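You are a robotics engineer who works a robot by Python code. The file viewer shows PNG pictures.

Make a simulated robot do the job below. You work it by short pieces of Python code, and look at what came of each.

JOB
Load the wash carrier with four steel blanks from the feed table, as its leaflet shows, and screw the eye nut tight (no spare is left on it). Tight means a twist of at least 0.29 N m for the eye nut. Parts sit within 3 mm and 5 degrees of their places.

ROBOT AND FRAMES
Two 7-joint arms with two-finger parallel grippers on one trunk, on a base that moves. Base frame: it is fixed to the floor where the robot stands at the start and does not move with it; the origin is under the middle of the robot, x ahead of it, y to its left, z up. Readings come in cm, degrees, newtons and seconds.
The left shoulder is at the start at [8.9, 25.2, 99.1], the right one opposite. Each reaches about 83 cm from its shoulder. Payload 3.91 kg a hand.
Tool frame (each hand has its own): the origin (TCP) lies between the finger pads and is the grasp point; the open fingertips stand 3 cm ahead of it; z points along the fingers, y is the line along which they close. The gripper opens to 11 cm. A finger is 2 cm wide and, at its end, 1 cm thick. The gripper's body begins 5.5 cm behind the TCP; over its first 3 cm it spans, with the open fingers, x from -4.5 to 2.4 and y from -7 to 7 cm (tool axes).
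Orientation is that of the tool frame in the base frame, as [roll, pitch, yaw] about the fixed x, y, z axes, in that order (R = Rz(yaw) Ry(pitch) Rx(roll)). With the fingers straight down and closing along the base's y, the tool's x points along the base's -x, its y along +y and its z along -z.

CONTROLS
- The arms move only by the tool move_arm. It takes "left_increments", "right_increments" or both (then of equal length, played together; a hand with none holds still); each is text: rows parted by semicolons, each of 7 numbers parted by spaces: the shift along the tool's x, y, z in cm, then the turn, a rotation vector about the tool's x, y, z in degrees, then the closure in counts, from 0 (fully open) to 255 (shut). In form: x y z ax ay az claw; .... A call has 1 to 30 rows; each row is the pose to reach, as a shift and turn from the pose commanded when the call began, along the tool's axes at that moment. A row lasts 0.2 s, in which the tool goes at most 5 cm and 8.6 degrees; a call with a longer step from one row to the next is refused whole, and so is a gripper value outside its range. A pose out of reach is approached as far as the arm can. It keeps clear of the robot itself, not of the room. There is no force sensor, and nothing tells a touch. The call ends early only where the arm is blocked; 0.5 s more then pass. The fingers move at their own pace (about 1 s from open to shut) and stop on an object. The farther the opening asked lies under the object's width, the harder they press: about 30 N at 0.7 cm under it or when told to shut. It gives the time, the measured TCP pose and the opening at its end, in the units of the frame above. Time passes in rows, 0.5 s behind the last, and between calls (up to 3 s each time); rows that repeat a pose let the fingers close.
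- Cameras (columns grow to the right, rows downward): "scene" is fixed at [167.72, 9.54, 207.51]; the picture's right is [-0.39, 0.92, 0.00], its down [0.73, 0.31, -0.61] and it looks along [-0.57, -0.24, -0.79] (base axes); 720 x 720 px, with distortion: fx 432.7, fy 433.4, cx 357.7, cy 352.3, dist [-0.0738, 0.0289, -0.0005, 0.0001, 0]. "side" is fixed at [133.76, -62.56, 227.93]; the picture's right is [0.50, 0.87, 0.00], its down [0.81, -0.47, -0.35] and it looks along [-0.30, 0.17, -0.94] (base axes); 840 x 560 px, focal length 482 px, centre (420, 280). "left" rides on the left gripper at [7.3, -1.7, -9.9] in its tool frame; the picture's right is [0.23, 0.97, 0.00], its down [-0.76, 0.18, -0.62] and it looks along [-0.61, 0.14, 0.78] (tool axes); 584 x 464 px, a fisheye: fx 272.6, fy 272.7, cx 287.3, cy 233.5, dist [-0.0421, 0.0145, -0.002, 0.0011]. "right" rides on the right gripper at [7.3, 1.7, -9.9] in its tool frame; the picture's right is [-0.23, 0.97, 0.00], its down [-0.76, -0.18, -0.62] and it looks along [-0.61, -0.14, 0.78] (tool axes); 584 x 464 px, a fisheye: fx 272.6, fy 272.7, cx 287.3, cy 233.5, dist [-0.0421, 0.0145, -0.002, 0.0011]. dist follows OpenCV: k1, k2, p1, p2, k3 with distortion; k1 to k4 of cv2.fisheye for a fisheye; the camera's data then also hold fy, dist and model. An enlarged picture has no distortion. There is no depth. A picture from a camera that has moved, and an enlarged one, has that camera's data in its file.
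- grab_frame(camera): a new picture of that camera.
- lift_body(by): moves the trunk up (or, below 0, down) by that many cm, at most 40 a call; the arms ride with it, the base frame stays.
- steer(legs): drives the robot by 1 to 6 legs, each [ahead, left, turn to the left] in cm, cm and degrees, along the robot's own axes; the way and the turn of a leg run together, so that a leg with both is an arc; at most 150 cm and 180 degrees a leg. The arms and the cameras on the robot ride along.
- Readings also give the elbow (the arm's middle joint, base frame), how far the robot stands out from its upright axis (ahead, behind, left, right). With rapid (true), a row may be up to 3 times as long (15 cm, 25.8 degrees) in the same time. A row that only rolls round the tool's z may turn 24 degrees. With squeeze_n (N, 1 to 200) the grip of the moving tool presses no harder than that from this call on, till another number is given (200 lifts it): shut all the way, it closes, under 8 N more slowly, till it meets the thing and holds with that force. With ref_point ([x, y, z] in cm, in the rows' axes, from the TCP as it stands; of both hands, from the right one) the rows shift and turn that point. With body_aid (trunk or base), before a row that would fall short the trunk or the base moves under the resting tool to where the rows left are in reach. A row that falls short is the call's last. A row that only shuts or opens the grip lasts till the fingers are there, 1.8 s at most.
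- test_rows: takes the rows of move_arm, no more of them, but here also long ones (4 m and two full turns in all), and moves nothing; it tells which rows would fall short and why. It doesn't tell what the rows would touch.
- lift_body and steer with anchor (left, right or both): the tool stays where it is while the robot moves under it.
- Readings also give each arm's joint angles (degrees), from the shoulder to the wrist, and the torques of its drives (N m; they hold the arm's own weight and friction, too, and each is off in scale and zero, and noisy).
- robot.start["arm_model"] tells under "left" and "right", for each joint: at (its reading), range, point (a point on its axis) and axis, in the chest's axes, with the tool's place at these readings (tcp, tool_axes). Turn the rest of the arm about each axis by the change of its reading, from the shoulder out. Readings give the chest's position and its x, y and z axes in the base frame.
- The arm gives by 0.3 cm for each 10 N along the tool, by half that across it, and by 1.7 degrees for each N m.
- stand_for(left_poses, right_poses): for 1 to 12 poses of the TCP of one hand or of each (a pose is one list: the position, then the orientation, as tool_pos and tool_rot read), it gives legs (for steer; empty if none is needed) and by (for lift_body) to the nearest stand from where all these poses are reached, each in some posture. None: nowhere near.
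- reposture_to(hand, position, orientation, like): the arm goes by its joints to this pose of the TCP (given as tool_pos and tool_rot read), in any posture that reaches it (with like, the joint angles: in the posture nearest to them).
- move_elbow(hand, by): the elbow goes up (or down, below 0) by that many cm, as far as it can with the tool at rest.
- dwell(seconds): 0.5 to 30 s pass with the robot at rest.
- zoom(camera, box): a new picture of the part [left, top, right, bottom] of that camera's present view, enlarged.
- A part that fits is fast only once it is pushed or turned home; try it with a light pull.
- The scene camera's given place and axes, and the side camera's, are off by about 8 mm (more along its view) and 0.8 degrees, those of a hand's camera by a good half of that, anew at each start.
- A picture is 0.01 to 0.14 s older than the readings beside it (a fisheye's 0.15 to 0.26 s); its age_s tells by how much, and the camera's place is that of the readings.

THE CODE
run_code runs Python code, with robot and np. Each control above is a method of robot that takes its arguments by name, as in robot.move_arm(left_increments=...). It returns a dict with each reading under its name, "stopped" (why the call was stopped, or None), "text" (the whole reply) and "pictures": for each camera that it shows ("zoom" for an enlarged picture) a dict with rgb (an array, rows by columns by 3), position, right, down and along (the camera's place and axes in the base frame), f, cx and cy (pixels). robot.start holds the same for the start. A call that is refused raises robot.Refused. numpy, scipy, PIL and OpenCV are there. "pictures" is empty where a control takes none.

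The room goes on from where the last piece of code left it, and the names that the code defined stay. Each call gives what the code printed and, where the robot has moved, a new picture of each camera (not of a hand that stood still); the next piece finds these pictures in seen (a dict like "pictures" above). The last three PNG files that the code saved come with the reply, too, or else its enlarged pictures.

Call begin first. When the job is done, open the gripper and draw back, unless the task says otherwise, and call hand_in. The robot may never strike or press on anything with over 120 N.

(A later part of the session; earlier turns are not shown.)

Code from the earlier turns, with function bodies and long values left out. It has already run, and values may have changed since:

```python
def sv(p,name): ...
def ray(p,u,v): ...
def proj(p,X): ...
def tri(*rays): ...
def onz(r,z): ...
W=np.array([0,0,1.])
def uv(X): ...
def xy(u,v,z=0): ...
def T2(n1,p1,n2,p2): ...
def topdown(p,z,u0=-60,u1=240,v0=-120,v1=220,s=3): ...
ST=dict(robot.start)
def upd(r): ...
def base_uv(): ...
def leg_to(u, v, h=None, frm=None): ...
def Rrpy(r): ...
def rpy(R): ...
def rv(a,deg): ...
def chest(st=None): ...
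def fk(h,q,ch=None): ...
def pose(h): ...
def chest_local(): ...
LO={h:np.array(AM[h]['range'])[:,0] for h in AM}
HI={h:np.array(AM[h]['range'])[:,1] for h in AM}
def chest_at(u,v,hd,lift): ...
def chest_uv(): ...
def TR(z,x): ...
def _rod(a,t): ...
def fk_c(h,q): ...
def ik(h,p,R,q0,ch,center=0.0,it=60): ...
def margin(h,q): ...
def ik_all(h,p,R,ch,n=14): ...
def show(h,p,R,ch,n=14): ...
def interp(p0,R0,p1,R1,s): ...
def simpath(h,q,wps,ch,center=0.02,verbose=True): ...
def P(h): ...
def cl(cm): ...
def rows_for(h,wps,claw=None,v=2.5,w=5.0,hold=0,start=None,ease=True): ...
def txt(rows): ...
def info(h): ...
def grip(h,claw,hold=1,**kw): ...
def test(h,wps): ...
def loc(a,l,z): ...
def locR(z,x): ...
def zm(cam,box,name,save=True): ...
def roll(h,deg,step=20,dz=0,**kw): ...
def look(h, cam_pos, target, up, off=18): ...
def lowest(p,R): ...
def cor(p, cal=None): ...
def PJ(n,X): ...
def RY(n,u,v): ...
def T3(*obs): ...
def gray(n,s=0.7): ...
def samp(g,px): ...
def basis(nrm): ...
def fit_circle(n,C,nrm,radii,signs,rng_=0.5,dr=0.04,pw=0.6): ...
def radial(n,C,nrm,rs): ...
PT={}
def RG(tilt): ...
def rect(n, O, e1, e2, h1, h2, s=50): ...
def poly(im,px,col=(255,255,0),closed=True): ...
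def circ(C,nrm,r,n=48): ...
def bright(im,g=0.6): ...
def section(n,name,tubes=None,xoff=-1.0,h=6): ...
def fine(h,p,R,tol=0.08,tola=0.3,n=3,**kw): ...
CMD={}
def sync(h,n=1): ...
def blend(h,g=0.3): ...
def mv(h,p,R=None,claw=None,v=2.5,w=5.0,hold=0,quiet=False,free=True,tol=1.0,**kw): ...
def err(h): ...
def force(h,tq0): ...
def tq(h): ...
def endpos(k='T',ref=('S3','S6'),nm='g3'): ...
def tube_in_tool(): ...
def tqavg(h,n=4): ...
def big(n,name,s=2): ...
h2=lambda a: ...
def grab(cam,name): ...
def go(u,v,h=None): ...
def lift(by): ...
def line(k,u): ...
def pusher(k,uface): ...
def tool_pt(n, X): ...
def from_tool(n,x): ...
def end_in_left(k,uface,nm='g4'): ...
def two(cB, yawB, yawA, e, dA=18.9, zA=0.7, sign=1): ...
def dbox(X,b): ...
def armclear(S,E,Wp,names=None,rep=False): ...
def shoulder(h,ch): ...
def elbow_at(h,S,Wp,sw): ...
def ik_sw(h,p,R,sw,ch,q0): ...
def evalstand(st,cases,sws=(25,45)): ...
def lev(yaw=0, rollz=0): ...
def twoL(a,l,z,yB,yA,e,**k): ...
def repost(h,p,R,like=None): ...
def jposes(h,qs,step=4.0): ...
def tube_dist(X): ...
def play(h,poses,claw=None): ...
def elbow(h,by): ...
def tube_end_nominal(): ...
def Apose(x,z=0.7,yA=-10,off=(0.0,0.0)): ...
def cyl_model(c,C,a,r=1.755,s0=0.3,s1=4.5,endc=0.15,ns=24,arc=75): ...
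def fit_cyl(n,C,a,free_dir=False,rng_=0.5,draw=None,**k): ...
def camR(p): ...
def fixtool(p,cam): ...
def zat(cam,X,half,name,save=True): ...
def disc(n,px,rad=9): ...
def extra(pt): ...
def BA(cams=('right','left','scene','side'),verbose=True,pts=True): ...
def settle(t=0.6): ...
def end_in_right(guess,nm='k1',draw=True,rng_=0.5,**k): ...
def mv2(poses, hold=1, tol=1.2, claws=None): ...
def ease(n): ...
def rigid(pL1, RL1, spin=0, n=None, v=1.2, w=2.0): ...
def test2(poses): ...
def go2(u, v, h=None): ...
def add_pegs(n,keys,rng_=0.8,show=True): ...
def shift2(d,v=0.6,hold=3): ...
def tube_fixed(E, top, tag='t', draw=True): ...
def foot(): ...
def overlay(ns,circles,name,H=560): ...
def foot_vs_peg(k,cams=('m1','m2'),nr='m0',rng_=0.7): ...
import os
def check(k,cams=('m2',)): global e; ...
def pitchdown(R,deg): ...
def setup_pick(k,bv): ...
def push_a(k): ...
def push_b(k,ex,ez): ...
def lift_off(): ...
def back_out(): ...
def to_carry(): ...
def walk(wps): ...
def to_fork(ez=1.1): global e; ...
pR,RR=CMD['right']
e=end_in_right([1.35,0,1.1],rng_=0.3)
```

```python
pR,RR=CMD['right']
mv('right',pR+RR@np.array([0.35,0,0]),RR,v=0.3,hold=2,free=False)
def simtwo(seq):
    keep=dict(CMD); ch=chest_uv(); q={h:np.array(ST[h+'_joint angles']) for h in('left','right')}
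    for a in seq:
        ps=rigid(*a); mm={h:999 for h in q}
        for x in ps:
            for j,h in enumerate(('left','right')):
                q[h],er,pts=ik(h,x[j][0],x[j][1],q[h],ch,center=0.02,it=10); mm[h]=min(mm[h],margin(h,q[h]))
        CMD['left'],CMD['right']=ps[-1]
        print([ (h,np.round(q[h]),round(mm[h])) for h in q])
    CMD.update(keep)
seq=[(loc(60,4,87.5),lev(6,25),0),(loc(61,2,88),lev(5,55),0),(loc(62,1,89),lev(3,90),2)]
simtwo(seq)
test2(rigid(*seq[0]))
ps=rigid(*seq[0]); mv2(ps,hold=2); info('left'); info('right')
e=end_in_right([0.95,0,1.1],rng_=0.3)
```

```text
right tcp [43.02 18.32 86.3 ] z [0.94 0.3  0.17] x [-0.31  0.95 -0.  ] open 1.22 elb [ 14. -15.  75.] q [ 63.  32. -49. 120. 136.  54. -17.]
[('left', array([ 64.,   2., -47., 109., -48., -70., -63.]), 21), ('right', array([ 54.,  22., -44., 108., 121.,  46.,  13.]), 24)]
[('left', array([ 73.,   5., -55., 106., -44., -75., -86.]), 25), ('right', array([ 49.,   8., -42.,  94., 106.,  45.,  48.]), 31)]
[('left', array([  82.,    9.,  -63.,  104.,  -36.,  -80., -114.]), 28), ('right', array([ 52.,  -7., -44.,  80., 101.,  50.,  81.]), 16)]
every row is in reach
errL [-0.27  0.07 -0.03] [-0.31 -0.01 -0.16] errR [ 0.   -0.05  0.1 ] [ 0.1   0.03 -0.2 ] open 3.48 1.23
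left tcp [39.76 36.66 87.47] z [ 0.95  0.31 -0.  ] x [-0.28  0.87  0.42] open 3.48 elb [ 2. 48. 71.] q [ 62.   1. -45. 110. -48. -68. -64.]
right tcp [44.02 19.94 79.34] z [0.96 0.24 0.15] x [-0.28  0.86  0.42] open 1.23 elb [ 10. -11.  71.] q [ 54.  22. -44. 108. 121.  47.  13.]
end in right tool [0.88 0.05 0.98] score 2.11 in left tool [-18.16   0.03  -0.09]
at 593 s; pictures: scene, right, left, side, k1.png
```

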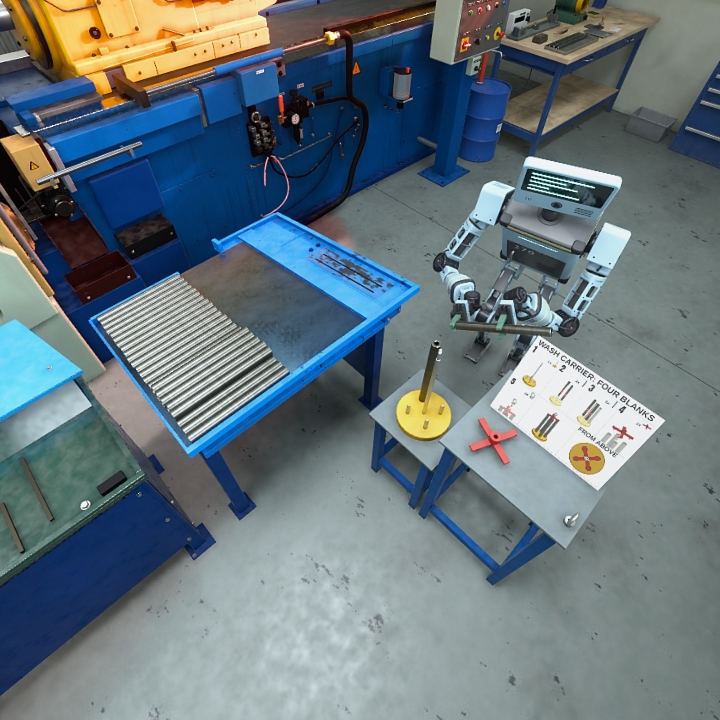

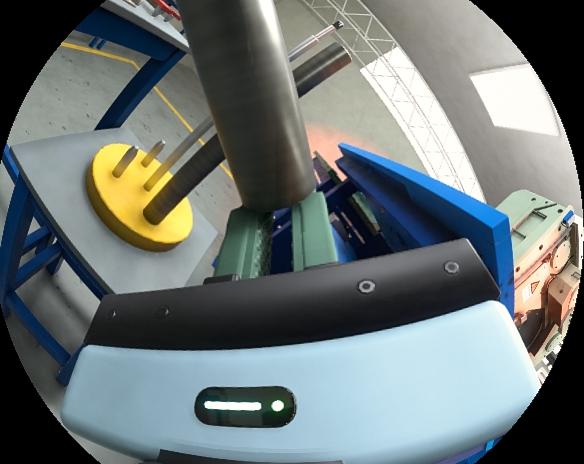

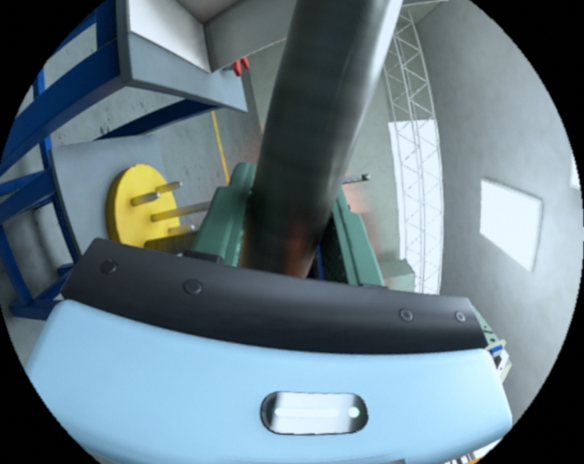

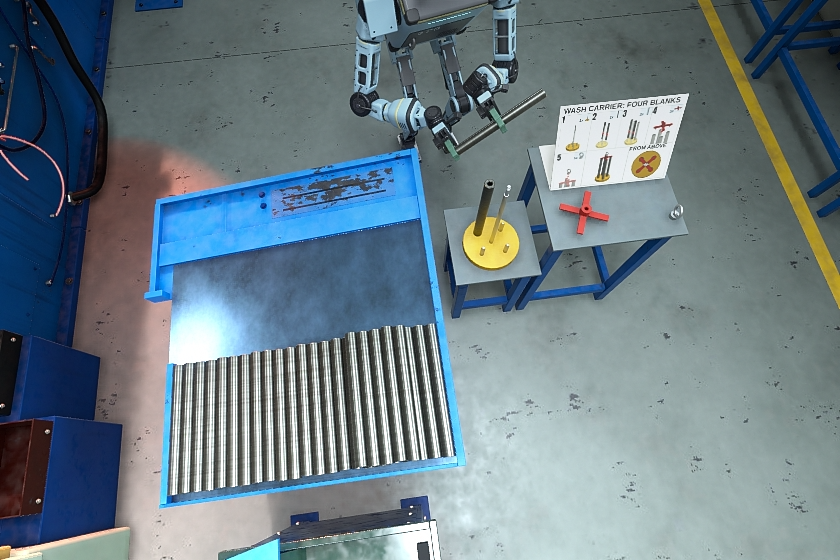

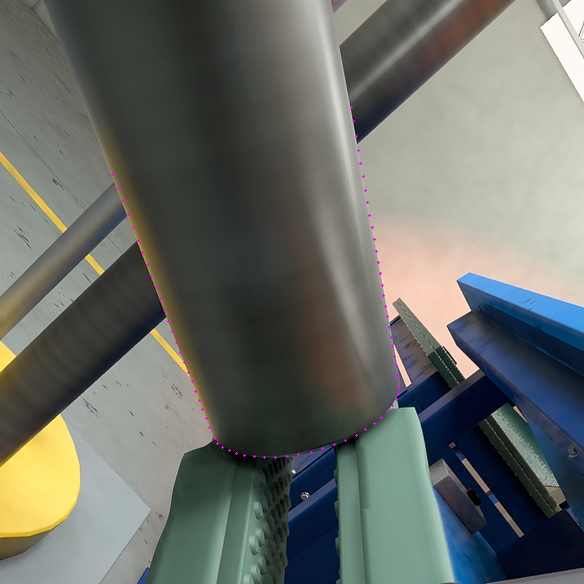

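```python
for a in seq[1:]:
    ps=rigid(*a); assert test2(ps)
    mv2(ps,hold=3); info('left'); info('right')
    e=end_in_right(e,rng_=0.3)
    assert abs(e[1])<0.6 and 0.2<e[2]<1.8
print('foot',foot(),base_uv())
```

```text
every row is in reach
errL [-0.34  0.26  0.23] [ 0.13 -0.08 -0.06] errR [ 0.11 -0.18 -0.53] [ 0.05  0.19 -0.35] open 3.48 1.23
left tcp [41.09 35.1  88.23] z [0.96 0.29 0.  ] x [-0.17  0.55  0.82] open 3.48 elb [ 5. 50. 74.] q [ 70.   3. -52. 107. -45. -73. -89.]
right tcp [43.36 24.12 71.8 ] z [0.98 0.15 0.09] x [-0.16  0.55  0.82] open 1.23 elb [ 6. -3. 69.] q [ 50.   9. -43.  94. 107.  46.  49.]
end in right tool [0.92 0.05 0.91] score 2.38 in left tool [-18.95  -0.04  -0.16]
every row is in reach
errL [-0.22  0.04  0.57] [-0.28 -0.1   0.3 ] errR [-0.03 -0.16 -0.51] [-0.2   0.05 -0.  ] open 3.48 1.23
left tcp [42.39 34.11 89.57] z [0.96 0.26 0.  ] x [-0.  0.  1.] open 3.48 elb [ 9. 53. 77.] q [  80.    7.  -59.  105.  -38.  -78. -118.]
right tcp [41.22 33.82 69.57] z [ 0.99  0.13 -0.  ] x [0.   0.01 1.  ] open 1.23 elb [ 5.  6. 69.] q [ 51.  -8. -43.  79. 100.  49.  82.]
end in right tool [0.79 0.02 1.1 ] score 2.37 in left tool [-19.21   0.04  -0.12]
foot [42.32 33.95 70.36] (np.float64(-17.82827667391314), np.float64(20.20508477681805), 12.0)
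at 601 s; pictures: scene, right, left, side, k1.png
```

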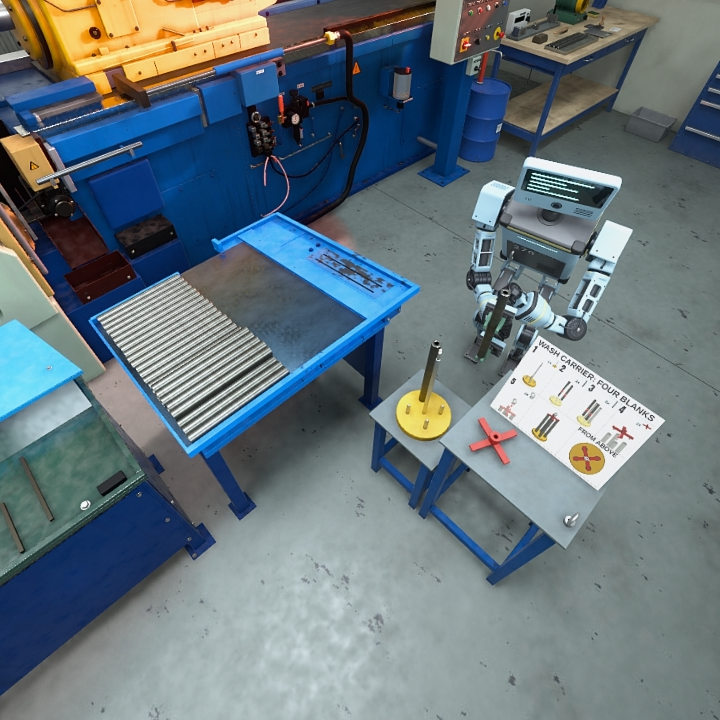

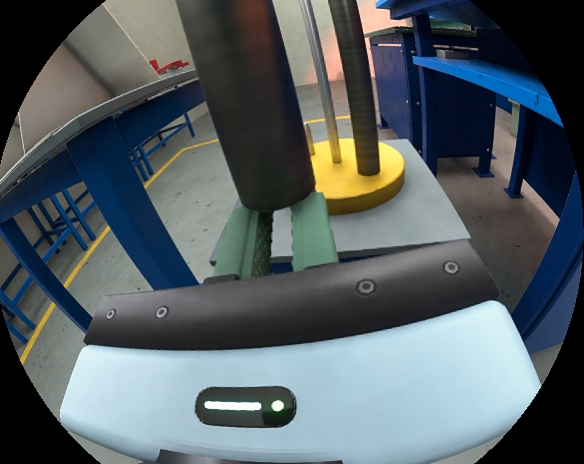

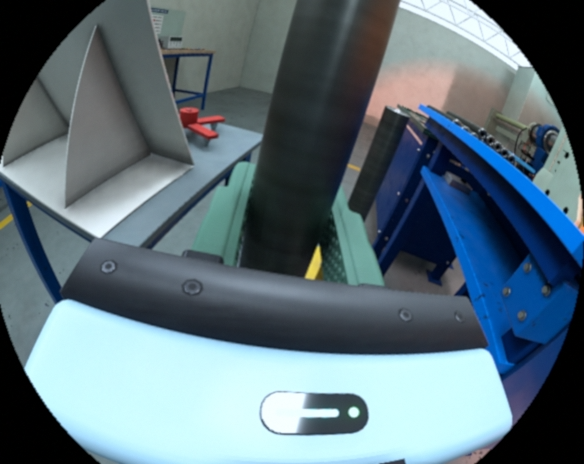

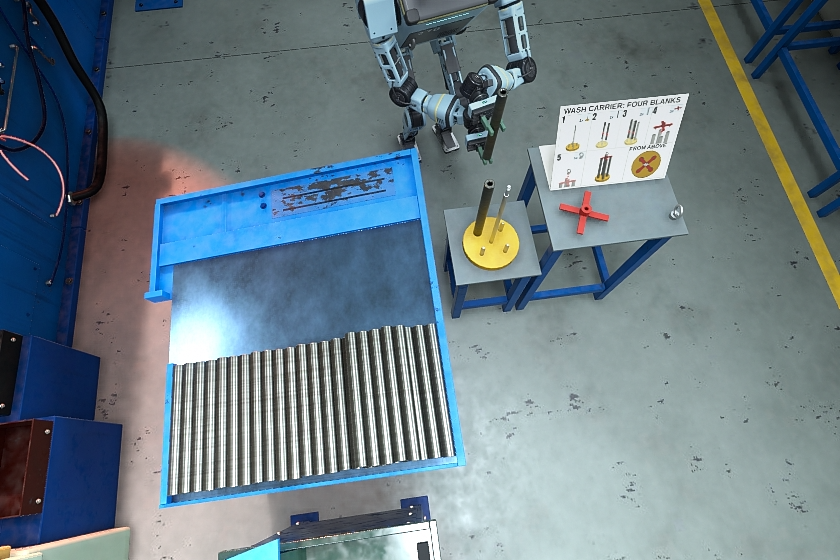

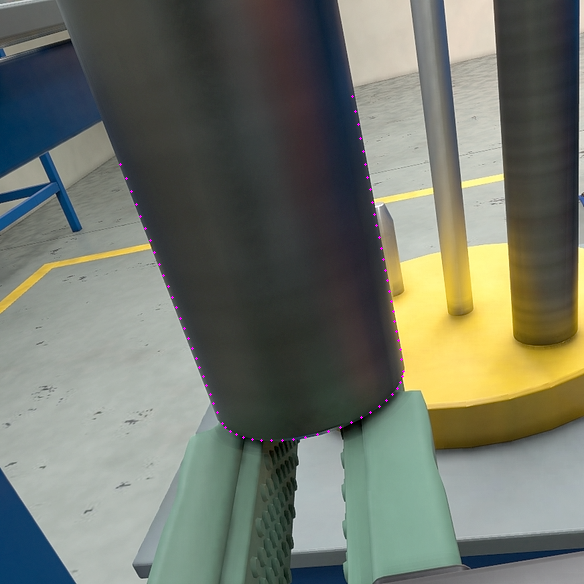

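```python
def simplace(k,db,dzs=(0,-5,-9),off=(0.2,0.2),keepL=99):
    c0,Rc=chest_uv(); db=np.array([db[0],db[1],0.]); ch=(c0+db,Rc)
    d=PT[k]+[off[0],off[1],0]-foot(); d[2]=0
    q={h:np.array(ST[h+'_joint angles']) for h in('left','right')}
    cur={h:P(h)[0]+db for h in q}
    for dz in dzs:
        s=''
        for h in q:
            p1=P(h)[0]+d+[0,0,dz if h=='right' else max(dz,-keepL)]; R=P(h)[1]; mm=999
            for t in np.linspace(0,1,8)[1:]:
                q[h],er,pts=ik(h,cur[h]+(p1-cur[h])*t,R,q[h],ch,center=0.02,it=10); mm=min(mm,margin(h,q[h]))
            cur[h]=p1; cc=armclear(pts[1],pts[3],pts[5],rep=True)
            s+=' %s q%s m%d e%.1f elb%s %s|'%(h[0],np.round(q[h]),mm,er,np.round(pts[3]),{a:round(b,1) for a,b in cc.items() if b<6})
        print(dz,s)
for db in[(18,0),(17,-2),(20,-2),(20,2)]:
    print(db); simplace('pB',db,dzs=(0,-9.5),keepL=6)
```

```text
(18, 0)
0  l q[  86.    6.  -57.   89.  -34.  -68. -113.] m28 e0.0 elb[29. 53. 80.] {'t2': np.float64(4.7), 'leaf': np.float64(4.8)}| r q[ 65. -12. -42.  59. 100.  46.  92.] m11 e0.0 elb[29.  9. 73.] {}|
-9.5  l q[  82.    6.  -60.   84.  -40.  -64. -105.] m28 e0.0 elb[28. 53. 79.] {'t2': np.float64(3.6), 'leaf': np.float64(5.3)}| r q[ 77. -21. -53.  14.  85.  52. 132.] m1 e0.0 elb[32. 16. 79.] {'stand': np.float64(3.3)}|
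(17, -2)
0  l q[  87.    8.  -56.   88.  -33.  -65. -112.] m30 e0.0 elb[28. 52. 81.] {'t2': np.float64(5.4), 'leaf': np.float64(5.5)}| r q[ 70. -15. -43.  50.  98.  47.  97.] m7 e0.0 elb[30. 10. 75.] {}|
-9.5  l q[  83.    8.  -59.   83.  -39.  -61. -104.] m30 e0.0 elb[27. 52. 79.] {'t2': np.float64(4.2)}| r q[ 73. -16. -49.  27.  87.  50. 122.] m0 e3.1 elb[31. 11. 77.] {'stand': np.float64(4.0)}|
(20, -2)
0  l q[  84.   10.  -56.   96.  -33.  -69. -114.] m30 e0.0 elb[30. 53. 80.] {'t2': np.float64(4.2), 'leaf': np.float64(4.5)}| r q[ 64. -14. -43.  58.  98.  49.  92.] m8 e0.0 elb[31.  9. 74.] {}|
-9.5  l q[  80.   11.  -59.   91.  -39.  -65. -106.] m33 e0.0 elb[28. 53. 78.] {'t2': np.float64(3.2), 'leaf': np.float64(5.1)}| r q[ 77. -23. -54.  11.  86.  54. 132.] m0 e2.2 elb[33. 14. 79.] {'stand': np.float64(2.3)}|
(20, 2)
0  l q[  85.    5.  -58.   92.  -36.  -71. -114.] m27 e0.0 elb[31. 54. 80.] {'t2': np.float64(3.7), 'leaf': np.float64(3.8)}| r q[ 60.  -9. -42.  68. 102.  47.  87.] m14 e0.0 elb[29.  9. 72.] {}|
-9.5  l q[  81.    5.  -61.   88.  -41.  -68. -106.] m27 e0.0 elb[29. 54. 78.] {'t2': np.float64(2.5), 'leaf': np.float64(4.3)}| r q[ 65. -12. -49.  41.  89.  51. 116.] m11 e0.0 elb[31. 12. 73.] {'stand': np.float64(3.3)}|
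at 601 s; pictures: none, as the robot has not moved
```

```python
def simplace2(k,b,lf,dzs=(0,-9.5),off=(0.2,0.2),keepL=6,dyaw=0):
    ch0=chest_uv(); u,v_,hd=base_uv()
    ch=chest_at(b[0],b[1],b[2],lf)
    F=foot(); tgt=PT[k]+[off[0],off[1],0]; tgt[2]=F[2]; Ry=rv(W,dyaw)
    q={h:np.array(ST[h+'_joint angles']) for h in('left','right')}
    cur={h:fk(h,q[h],ch)[:2] for h in q}
    for dz in dzs:
        s=''
        for h in q:
            p1=tgt+Ry@(P(h)[0]-F)+[0,0,dz if h=='right' else max(dz,-keepL)]; R=Ry@P(h)[1]; mm=999
            for t in np.linspace(0,1,8)[1:]:
                q[h],er,pts=ik(h,*interp(*cur[h],p1,R,t),q[h],ch,center=0.02,it=10); mm=min(mm,margin(h,q[h]))
            cur[h]=(p1,R); cc=armclear(pts[1],pts[3],pts[5],rep=True)
            s+=' %s q%s m%d e%.1f elb%s %s|'%(h[0],np.round(q[h]),mm,er,np.round(pts[3]),{a:round(float(b),1) for a,b in cc.items() if b<6})
        print('  ',dz,s)
print(chest_uv()[0], chest_at(*base_uv(),1)[0])
for b,lf in[((1,21,12),-3),((1,21,12),-6),((0,20,12),-6),((1,20,17),-3),((2,22,12),-3)]:
    print(b,lf); simplace2('pB',b,lf)
```

```text
[-11.01  21.47 101.53] [-10.63  21.74 101.2 ]
(1, 21, 12) -3
   0  l q[  90.    4.  -55.   94.  -31.  -73. -119.] m27 e0.0 elb[32. 53. 77.] {'t2': 2.8, 'leaf': 3.6}| r q[ 62. -11. -40.  73. 107.  47.  77.] m12 e0.0 elb[29.  9. 68.] {}|
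   -9.5  l q[  85.    6.  -58.   91.  -36.  -69. -111.] m27 e0.0 elb[30. 54. 75.] {'t2': 2.0, 'leaf': 4.2}| r q[ 65. -11. -46.  52.  94.  48. 104.] m12 e0.0 elb[30. 10. 69.] {'stand': 3.3}|
(1, 21, 12) -6
   0  l q[  93.    4.  -53.   96.  -29.  -75. -122.] m26 e0.0 elb[33. 53. 75.] {'t2': 1.9, 'leaf': 3.1}| r q[ 63. -11. -38.  78. 112.  47.  70.] m11 e0.0 elb[29. 10. 65.] {}|
   -9.5  l q[  88.    6.  -57.   93.  -34.  -72. -115.] m26 e0.0 elb[31. 54. 73.] {'t2': 1.6, 'leaf': 3.8}| r q[ 65. -10. -44.  61.  98.  47.  94.] m12 e0.0 elb[30.  9. 65.] {'stand': 3.3}|
(0, 20, 12) -6
   0  l q[  94.    4.  -52.   94.  -28.  -73. -122.] m27 e0.0 elb[32. 53. 76.] {'t2': 2.5, 'leaf': 3.8}| r q[ 66. -12. -38.  74. 111.  47.  72.] m10 e0.0 elb[29. 10. 66.] {}|
   -9.5  l q[  89.    6.  -56.   92.  -33.  -70. -115.] m27 e0.0 elb[30. 53. 73.] {'t2': 2.1, 'leaf': 4.3}| r q[ 67. -12. -44.  55.  98.  48.  97.] m10 e0.0 elb[30.  9. 66.] {'stand': 3.3}|
(1, 20, 17) -3
   0  l q[  92.   -0.  -57.   89.  -30.  -69. -118.] m22 e0.0 elb[30. 52. 78.] {'t2': 3.9, 'leaf': 4.7}| r q[ 61.  -7. -37.  78. 108.  49.  75.] m15 e0.0 elb[30.  9. 67.] {}|
   -9.5  l q[  87.    1.  -61.   86.  -36.  -66. -110.] m23 e0.0 elb[29. 53. 76.] {'t2': 3.0, 'leaf': 5.1}| r q[ 63.  -7. -42.  58.  95.  50. 100.] m15 e0.0 elb[31.  9. 67.] {'stand': 3.3}|
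(2, 22, 12) -3
   0  l q[  89.    4.  -55.   96.  -32.  -75. -119.] m26 e0.0 elb[33. 54. 77.] {'t2': 2.2, 'leaf': 3.0}| r q[ 60.  -9. -40.  77. 108.  47.  75.] m13 e0.0 elb[29.  9. 67.] {}|
   -9.5  l q[  85.    5.  -59.   93.  -37.  -71. -112.] m26 e0.0 elb[31. 54. 75.] {'t2': 1.5, 'leaf': 3.7}| r q[ 63.  -9. -46.  57.  95.  48. 101.] m14 e0.0 elb[30. 10. 67.] {'stand': 3.3}|
at 601 s; pictures: none, as the robot has not moved
```

```python
simplace2('pB',(1,19.5,19),1.2,dyaw=-1)
ps=rigid(loc(62,-3.5,89),lev(-5,90),0); assert test2(ps); mv2(ps,hold=3); info('left'); info('right')
walk([(-17.8,20.2,19),(-6,19.5,19)])
print('foot',foot()); info('left'); info('right')
```

```text
0  l q[  88.   -1.  -60.   84.  -33.  -64. -112.] m22 e0.0 elb[28. 52. 81.] {'t2': 5.5, 'leaf': 5.4}| r q[ 59.  -6. -38.  70. 102.  50.  86.] m15 e0.0 elb[31.  9. 71.] {}|
   -9.5  l q[  84.   -0.  -63.   80.  -40.  -60. -104.] m22 e0.0 elb[27. 52. 79.] {'t2': 4.1, 'leaf': 6.0}| r q[ 65.  -9. -44.  44.  90.  53. 113.] m14 e0.0 elb[32. 11. 73.] {'stand': 3.3}|
every row is in reach
errL [-0.22  0.14  0.59] [-0.17 -0.36 -0.2 ] errR [ 0.05 -0.03 -0.5 ] [-0.2   0.01 -0.3 ] open 3.48 1.23
left tcp [43.32 29.81 89.59] z [0.99 0.12 0.01] x [-0.01  0.    1.  ] open 3.48 elb [ 9. 52. 78.] q [  81.    5.  -61.  102.  -35.  -72. -117.]
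right tcp [42.24 29.73 69.58] z [ 1.   -0.01  0.  ] x [-0.    0.01  1.  ] open 1.23 elb [ 5.  5. 69.] q [ 50.  -7. -41.  81.  99.  55.  82.]
base uv [-18.7  19.7  19.1]
3.48 1.23
base uv [-5.4 19.7 19.1]
3.48 1.23
foot [54.44 36.83 70.34]
left tcp [54.47 36.71 89.71] z [0.97 0.24 0.  ] x [-0.01  0.    1.  ] open 3.48 elb [18. 55. 78.] q [  81.    5.  -61.  102.  -35.  -72. -117.]
right tcp [53.34 36.72 69.55] z [0.99 0.11 0.  ] x [-0.    0.01  1.  ] open 1.23 elb [19.  8. 69.] q [ 50.  -7. -41.  81.  99.  55.  82.]
at 607 s; pictures: scene, right, left, side
```

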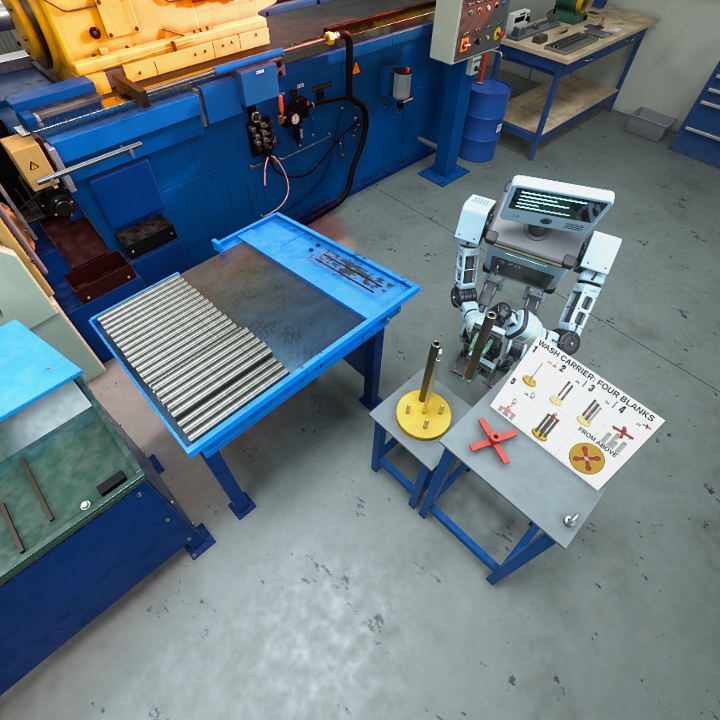

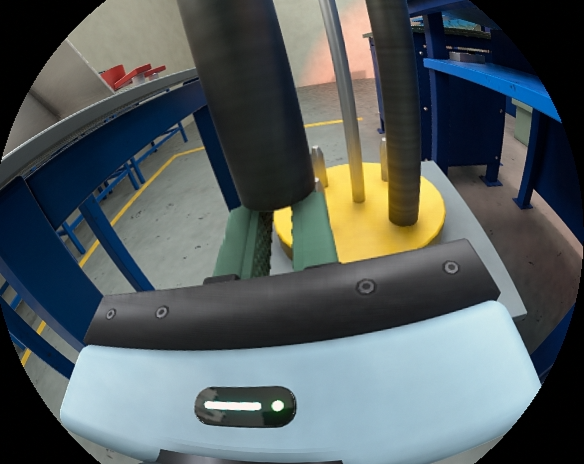

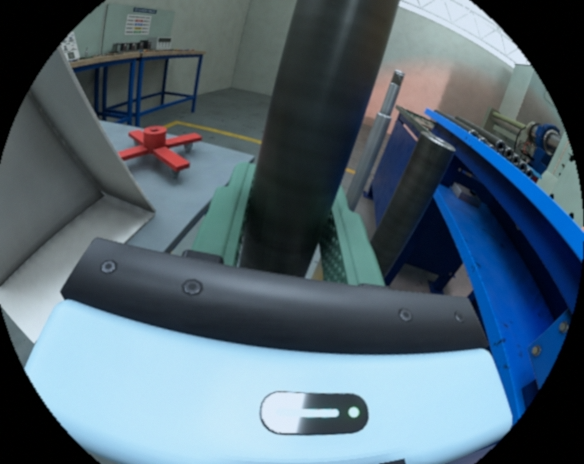

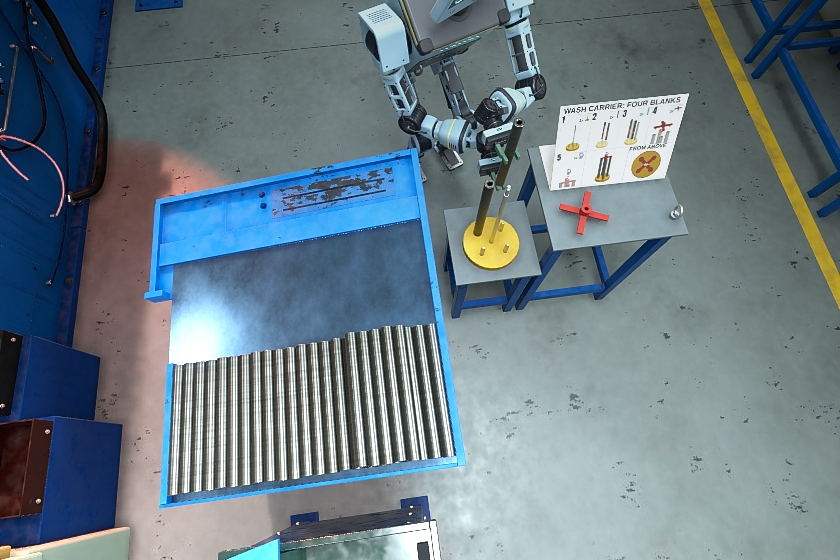

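```python
walk([(1,19.5,19)])
grip('right',cl(2.3),hold=3)
e=end_in_right(e,rng_=0.25)
k='pB'
d=PT[k]+[0.2,0.2,3.0]-foot(); print(d)
shift2([d[0],d[1],0],v=0.8,hold=1); shift2([0,0,d[2]],v=0.8,hold=3); info('left'); info('right')
check(k,cams=('m1','m2'))
```

```text
base uv [ 1.  19.5 19. ]
3.48 1.23
right opening 2.12
end in right tool [ 0.82 -0.07  1.05] score 2.41 in left tool [-19.19   0.08  -0.26]
[ 7.22 -0.05 -3.68]
errL [-0.11  0.01  0.57] [0.11 0.19 0.  ] errR [-0.01 -0.1  -0.68] [ 0.13 -0.08 -0.2 ] open 3.48 2.18
errL [-0.15  0.02  0.42] [0.15 0.3  0.1 ] errR [ 0.01  0.1  -0.56] [ 0.32 -0.    0.1 ] open 3.48 2.21
left tcp [68.13 36.52 85.67] z [0.97 0.24 0.  ] x [-0. -0.  1.] open 3.48 elb [27. 52. 80.] q [  84.   -1.  -61.   81.  -38.  -60. -108.]
right tcp [66.9  36.52 65.81] z [0.99 0.11 0.  ] x [-0.  0.  1.] open 2.21 elb [31.  9. 72.] q [ 61.  -7. -39.  60.  96.  51.  97.]
end in right tool [ 0.93 -0.06  0.93] score 2.45 in left tool [-18.93  -0.23  -0.3 ]
foot - peg tip [0.01 0.23 2.97] [0.12, 0.15, 0.06]  (by the readings [0.11 0.39 3.09] )
at 615 s; pictures: scene, right, left, side, k1.png, m.png
```

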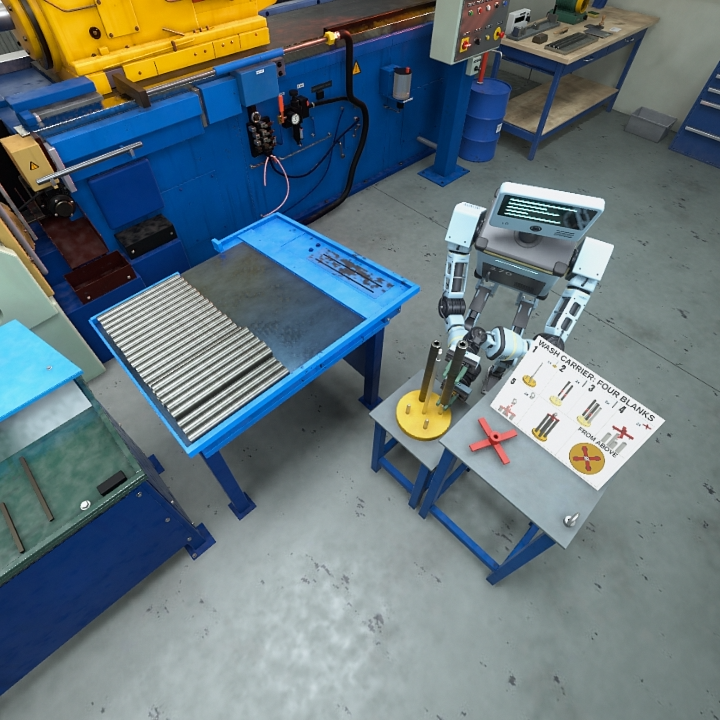

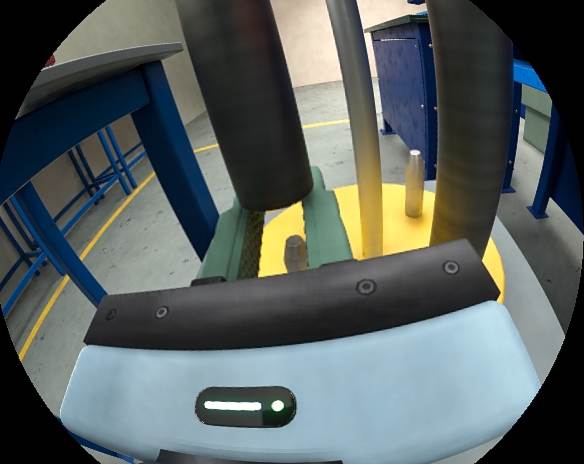

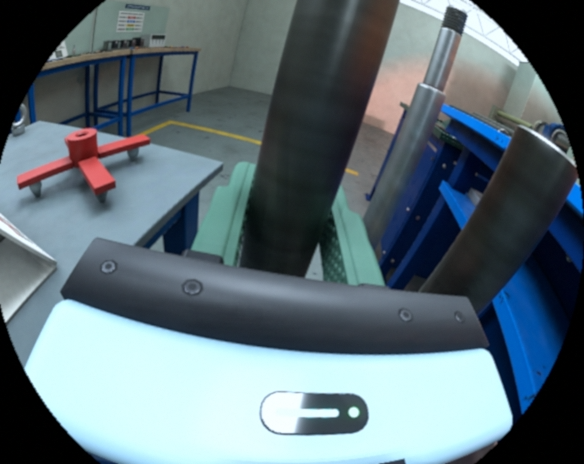

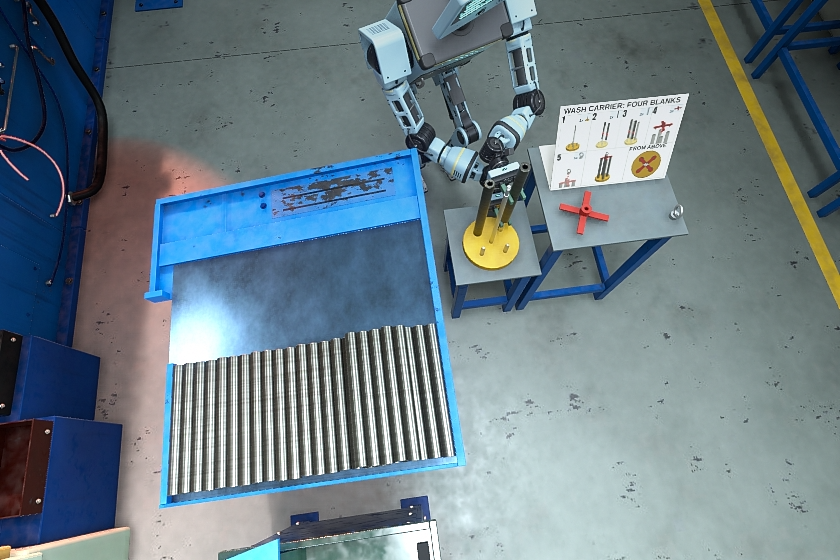

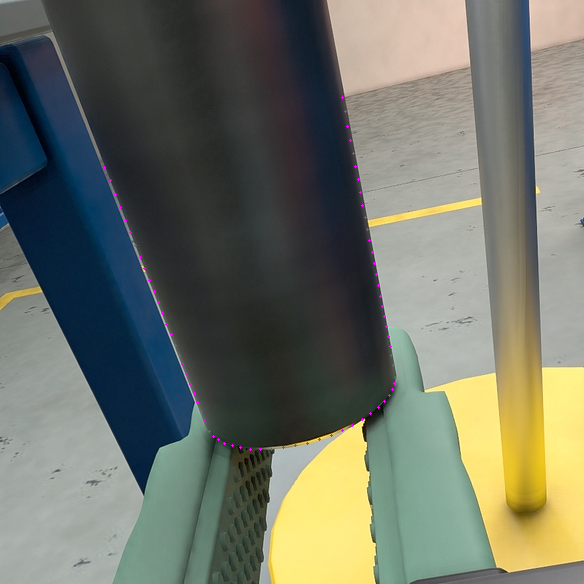

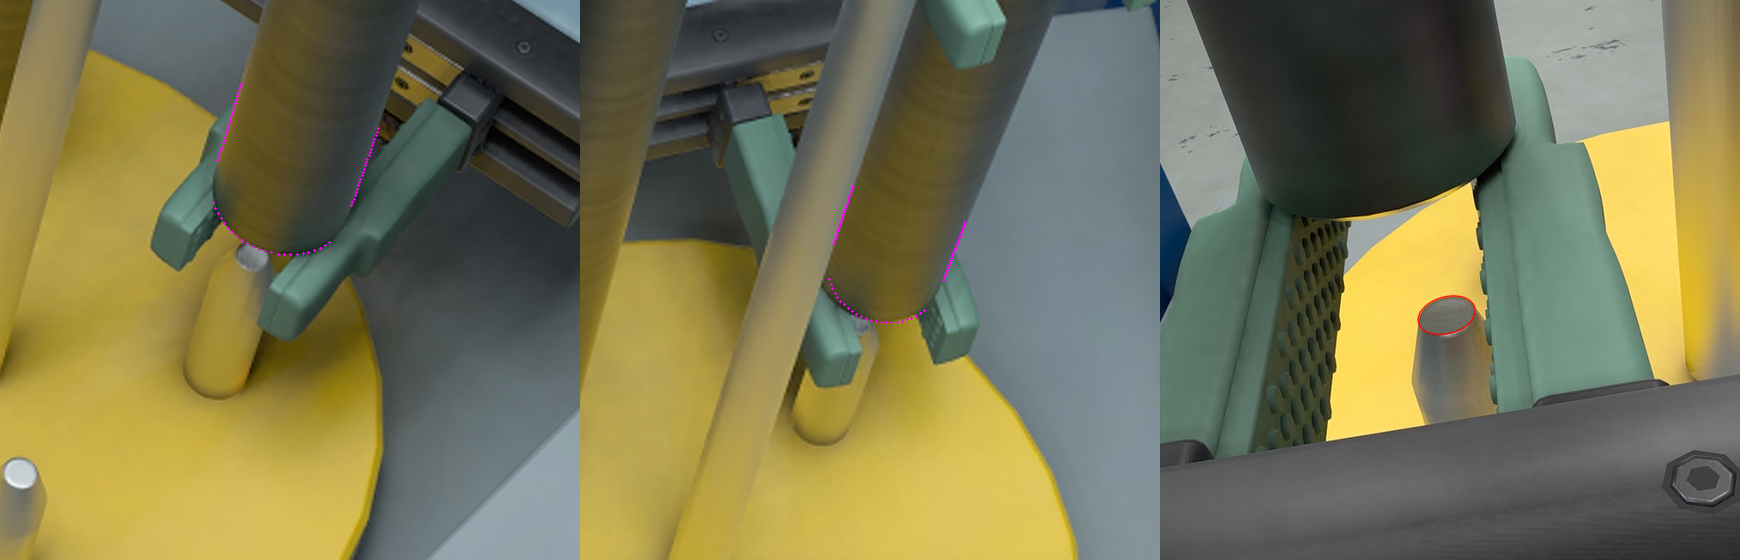

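```python
shift2([-0.01,-0.22,-1.55],v=0.5,hold=3); r=check(k,cams=('m1','m2')); info('left'); info('right')
```

```text
errL [-0.17  0.1   0.52] [ 0.04  0.09 -0.1 ] errR [-0.04  0.06 -0.59] [ 0.12 -0.06 -0.1 ] open 3.48 2.21
end in right tool [ 0.88 -0.08  0.98] score 2.47 in left tool [-19.11  -0.18  -0.37]
foot - peg tip [-0.36 -0.22  1.55] [0.26, 0.28, 0.09]  (by the readings [0.1  0.15 1.46] )
left tcp [68.11 36.38 84.22] z [0.97 0.24 0.  ] x [-0.01  0.    1.  ] open 3.48 elb [26. 52. 79.] q [  83.   -1.  -61.   80.  -40.  -59. -106.]
right tcp [66.83 36.26 64.23] z [0.99 0.11 0.  ] x [-0.  0.  1.] open 2.21 elb [31. 10. 72.] q [ 61.  -7. -40.  57.  94.  51. 101.]
at 616 s; pictures: scene, right, left, side, m.png
```

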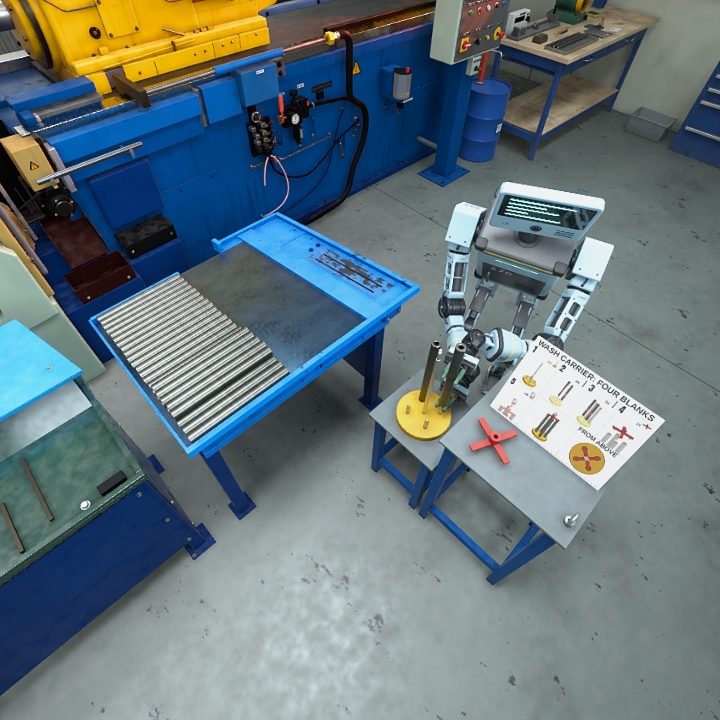

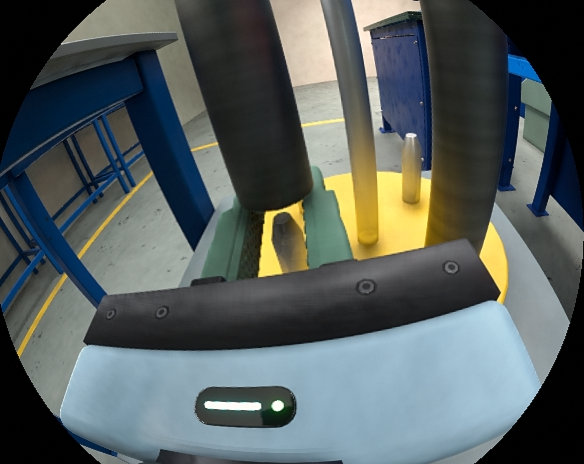

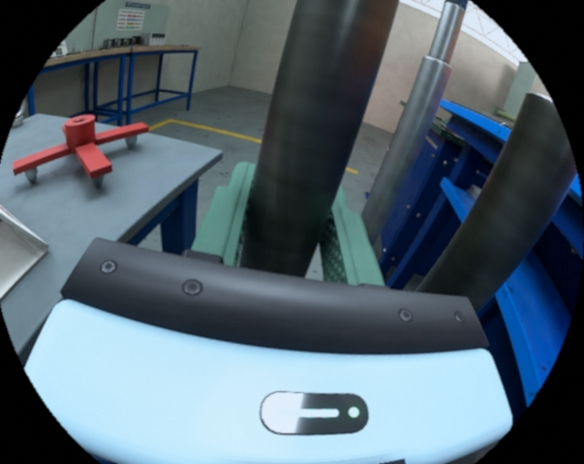

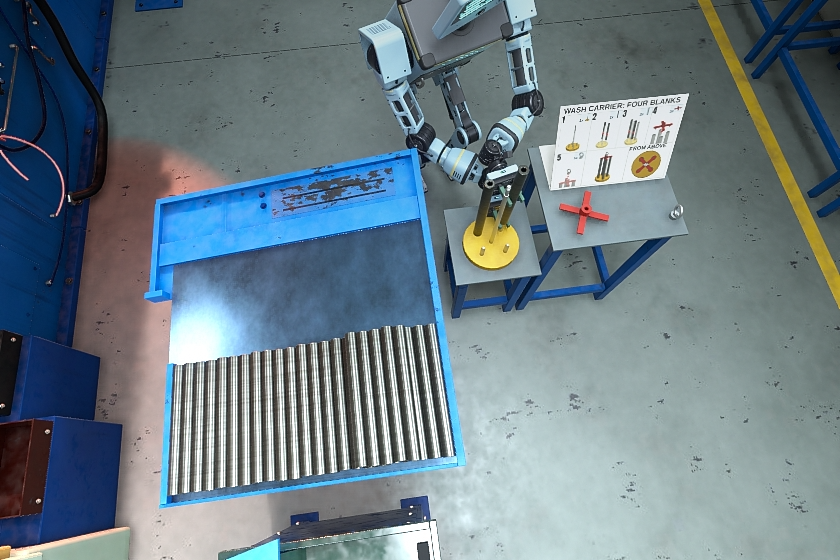

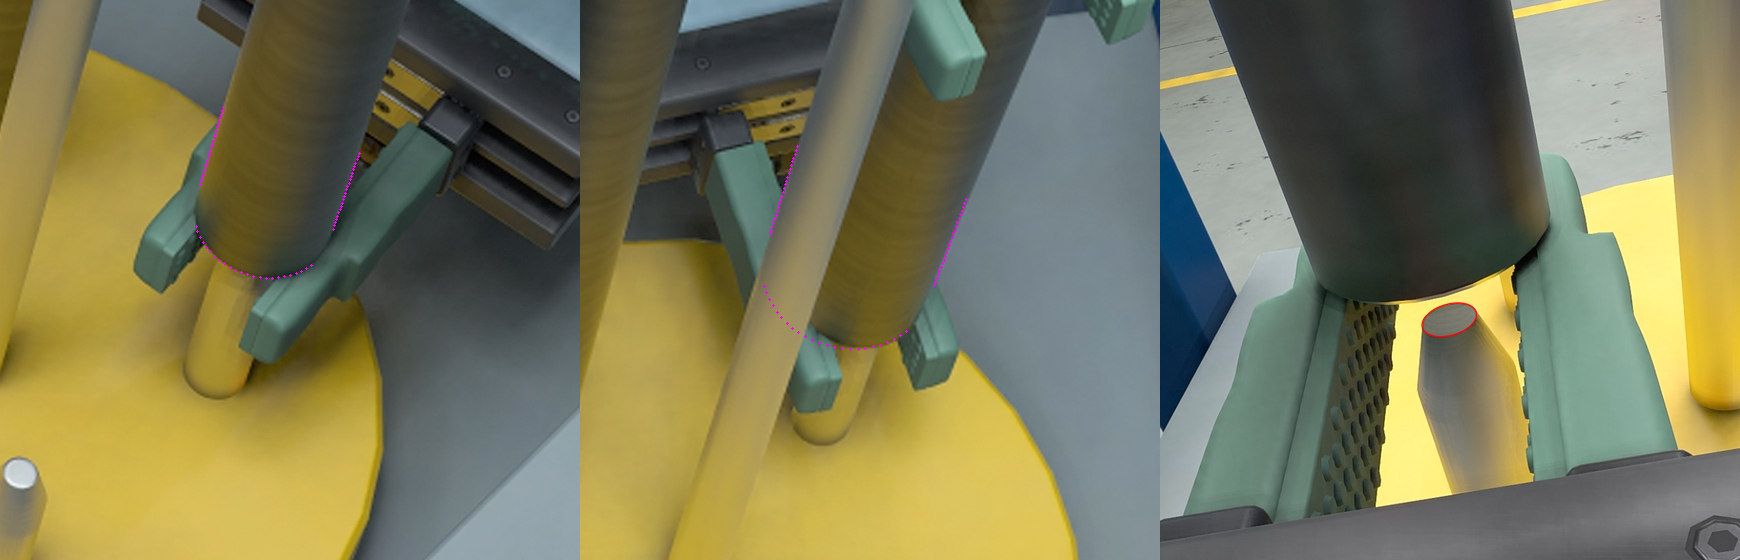

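```python
r=foot_vs_peg(k,cams=('m1',),rng_=0.4); os.remove('tmp.png'); os.remove('m.png')
```

```text
foot - peg tip [-0.11 -0.11  1.47] [0.01, 0.01]  (by the readings [0.1  0.15 1.46] )
at 616 s; pictures: none, as the robot has not moved
```

```python
shift2([0.07,0.08,-0.3],v=0.3,hold=0); shift2([0,0,-2.4],v=0.35,hold=3); info('left'); info('right')
e=end_in_right(e,rng_=0.3); print(foot()-PT[k])
zat('scene',PT[k]+[0,0,-2],9,'a1')
```

```text
errL [-0.27  0.07  0.5 ] [0.09 0.19 0.2 ] errR [ 0.06  0.   -0.62] [ 0.21 -0.02 -0.1 ] open 3.48 2.21
errL [-0.21 -0.07  0.58] [ 0.14  0.09 -0.1 ] errR [ 0.07 -0.06 -0.52] [ 0.14 -0.1  -0.1 ] open 3.48 2.2
left tcp [68.13 36.29 81.58] z [0.97 0.24 0.01] x [-0.01 -0.    1.  ] open 3.48 elb [26. 51. 78.] q [  82.   -1.  -62.   77.  -44.  -57. -102.]
right tcp [67.01 36.22 61.6 ] z [0.99 0.11 0.  ] x [-0.  0.  1.] open 2.2 elb [31. 10. 72.] q [ 63.  -8. -41.  48.  90.  52. 109.]
end in right tool [ 0.91 -0.08  0.96] score 2.49 in left tool [-19.07  -0.16  -0.24]
[ 0.25  0.11 -1.14]
at 619 s; pictures: scene, right, left, side, k1.png, a1.png
```

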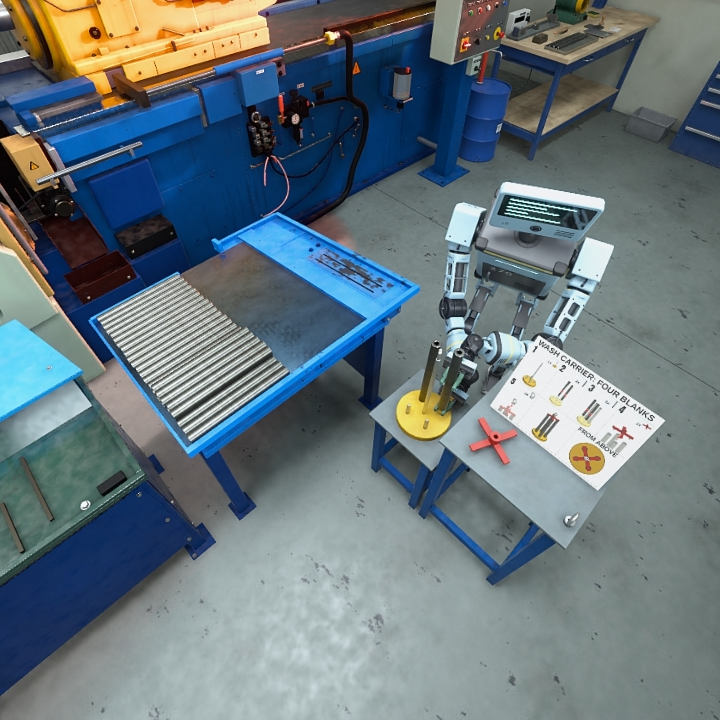

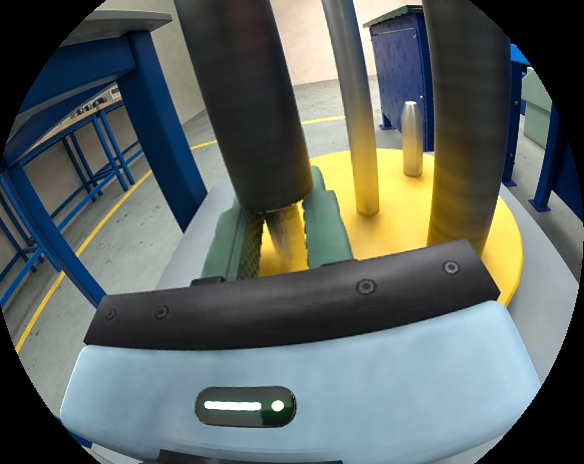

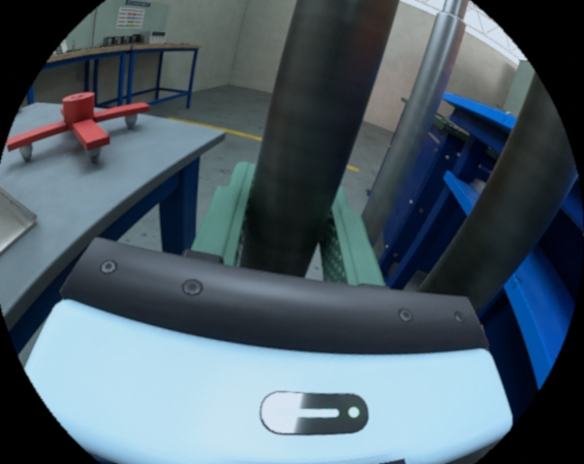

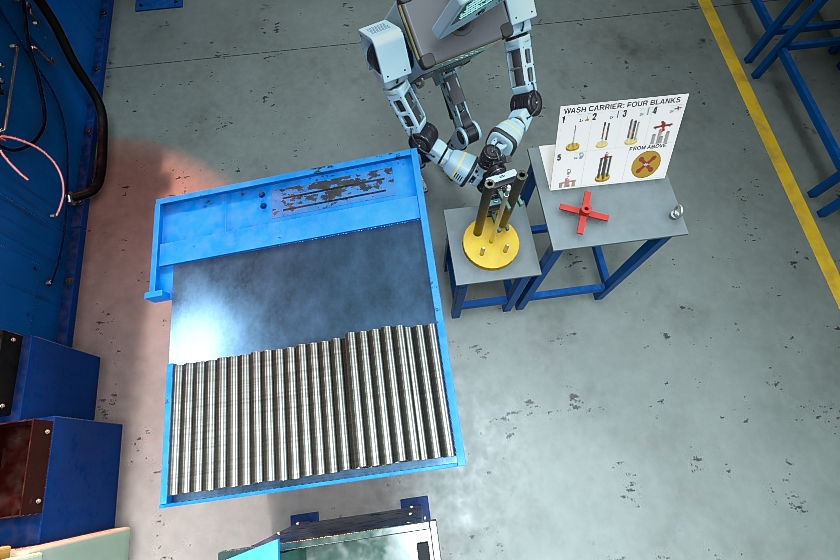

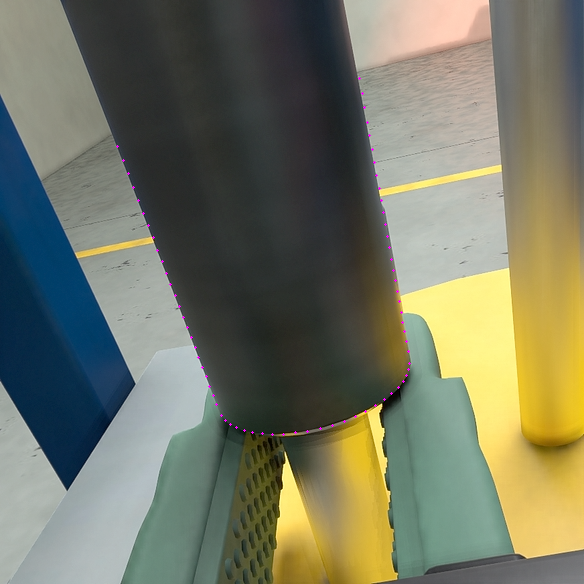

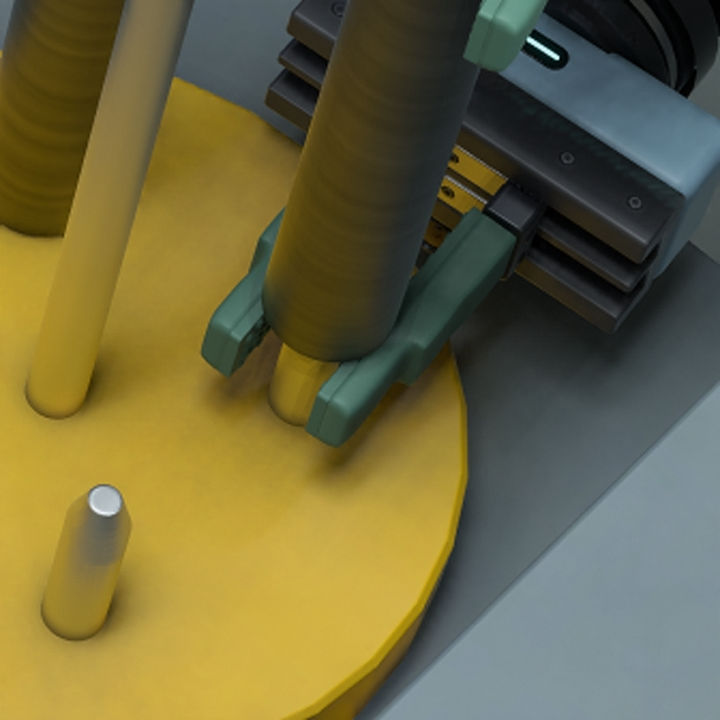

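```python
def seat1():
    pR,RR=CMD['right']; pL,RL=CMD['left']
    R1=pitchdown(RR,12); piv=np.array([1.0,0,0.9])
    p1=pR+RR@piv-R1@piv; p1[2]=60.3+(pR[2]-P('right')[0][2]-0.55)
    ps=[(interp(pL,RL,pL-[0,0,0.5],RL,s),interp(pR,RR,p1,R1,s)) for s in ease(14)]
    assert test2(ps)
    mv2(ps,hold=3); info('left'); info('right')
    p,R=P('right'); print('tip low edge',p+R@[-1,0,3],'block',p+R@[-4.5,0,-5.5])
def seat2():
    global b
    grip('left',cl(4.0),hold=3)
    pR,RR=CMD['right']; b=-np.array([RR[0,2],RR[1,2],0]); b/=np.linalg.norm(b)
    mv('right',pR+b*4.8,RR,v=0.3,hold=3,free=False)
seat1()
zat('scene',PT[k]+[0,0,-3],9,'a1'); zat('right',PT[k]+[0,0,-3],7,'a3')
```

```text
every row is in reach
errL [-0.27  0.07  0.33] [-0.27  0.25 -0.  ] errR [ 0.07  0.11 -0.24] [ 0.7  -0.41  0.09] open 3.48 2.39
left tcp [68.07 36.43 80.83] z [0.97 0.24 0.  ] x [-0.    0.01  1.  ] open 3.48 elb [26. 51. 78.] q [  81.   -1.  -62.   76.  -44.  -56. -101.]
right tcp [66.83 36.37 60.03] z [ 0.97  0.11 -0.2 ] x [0.2  0.02 0.98] open 2.39 elb [30. 11. 72.] q [ 60.  -9. -35.  55. 104.  47.  92.]
tip low edge [69.56 36.68 58.45] block [60.58 35.69 56.72]
at 623 s; pictures: scene, right, left, side, a1.png, a3.png
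```

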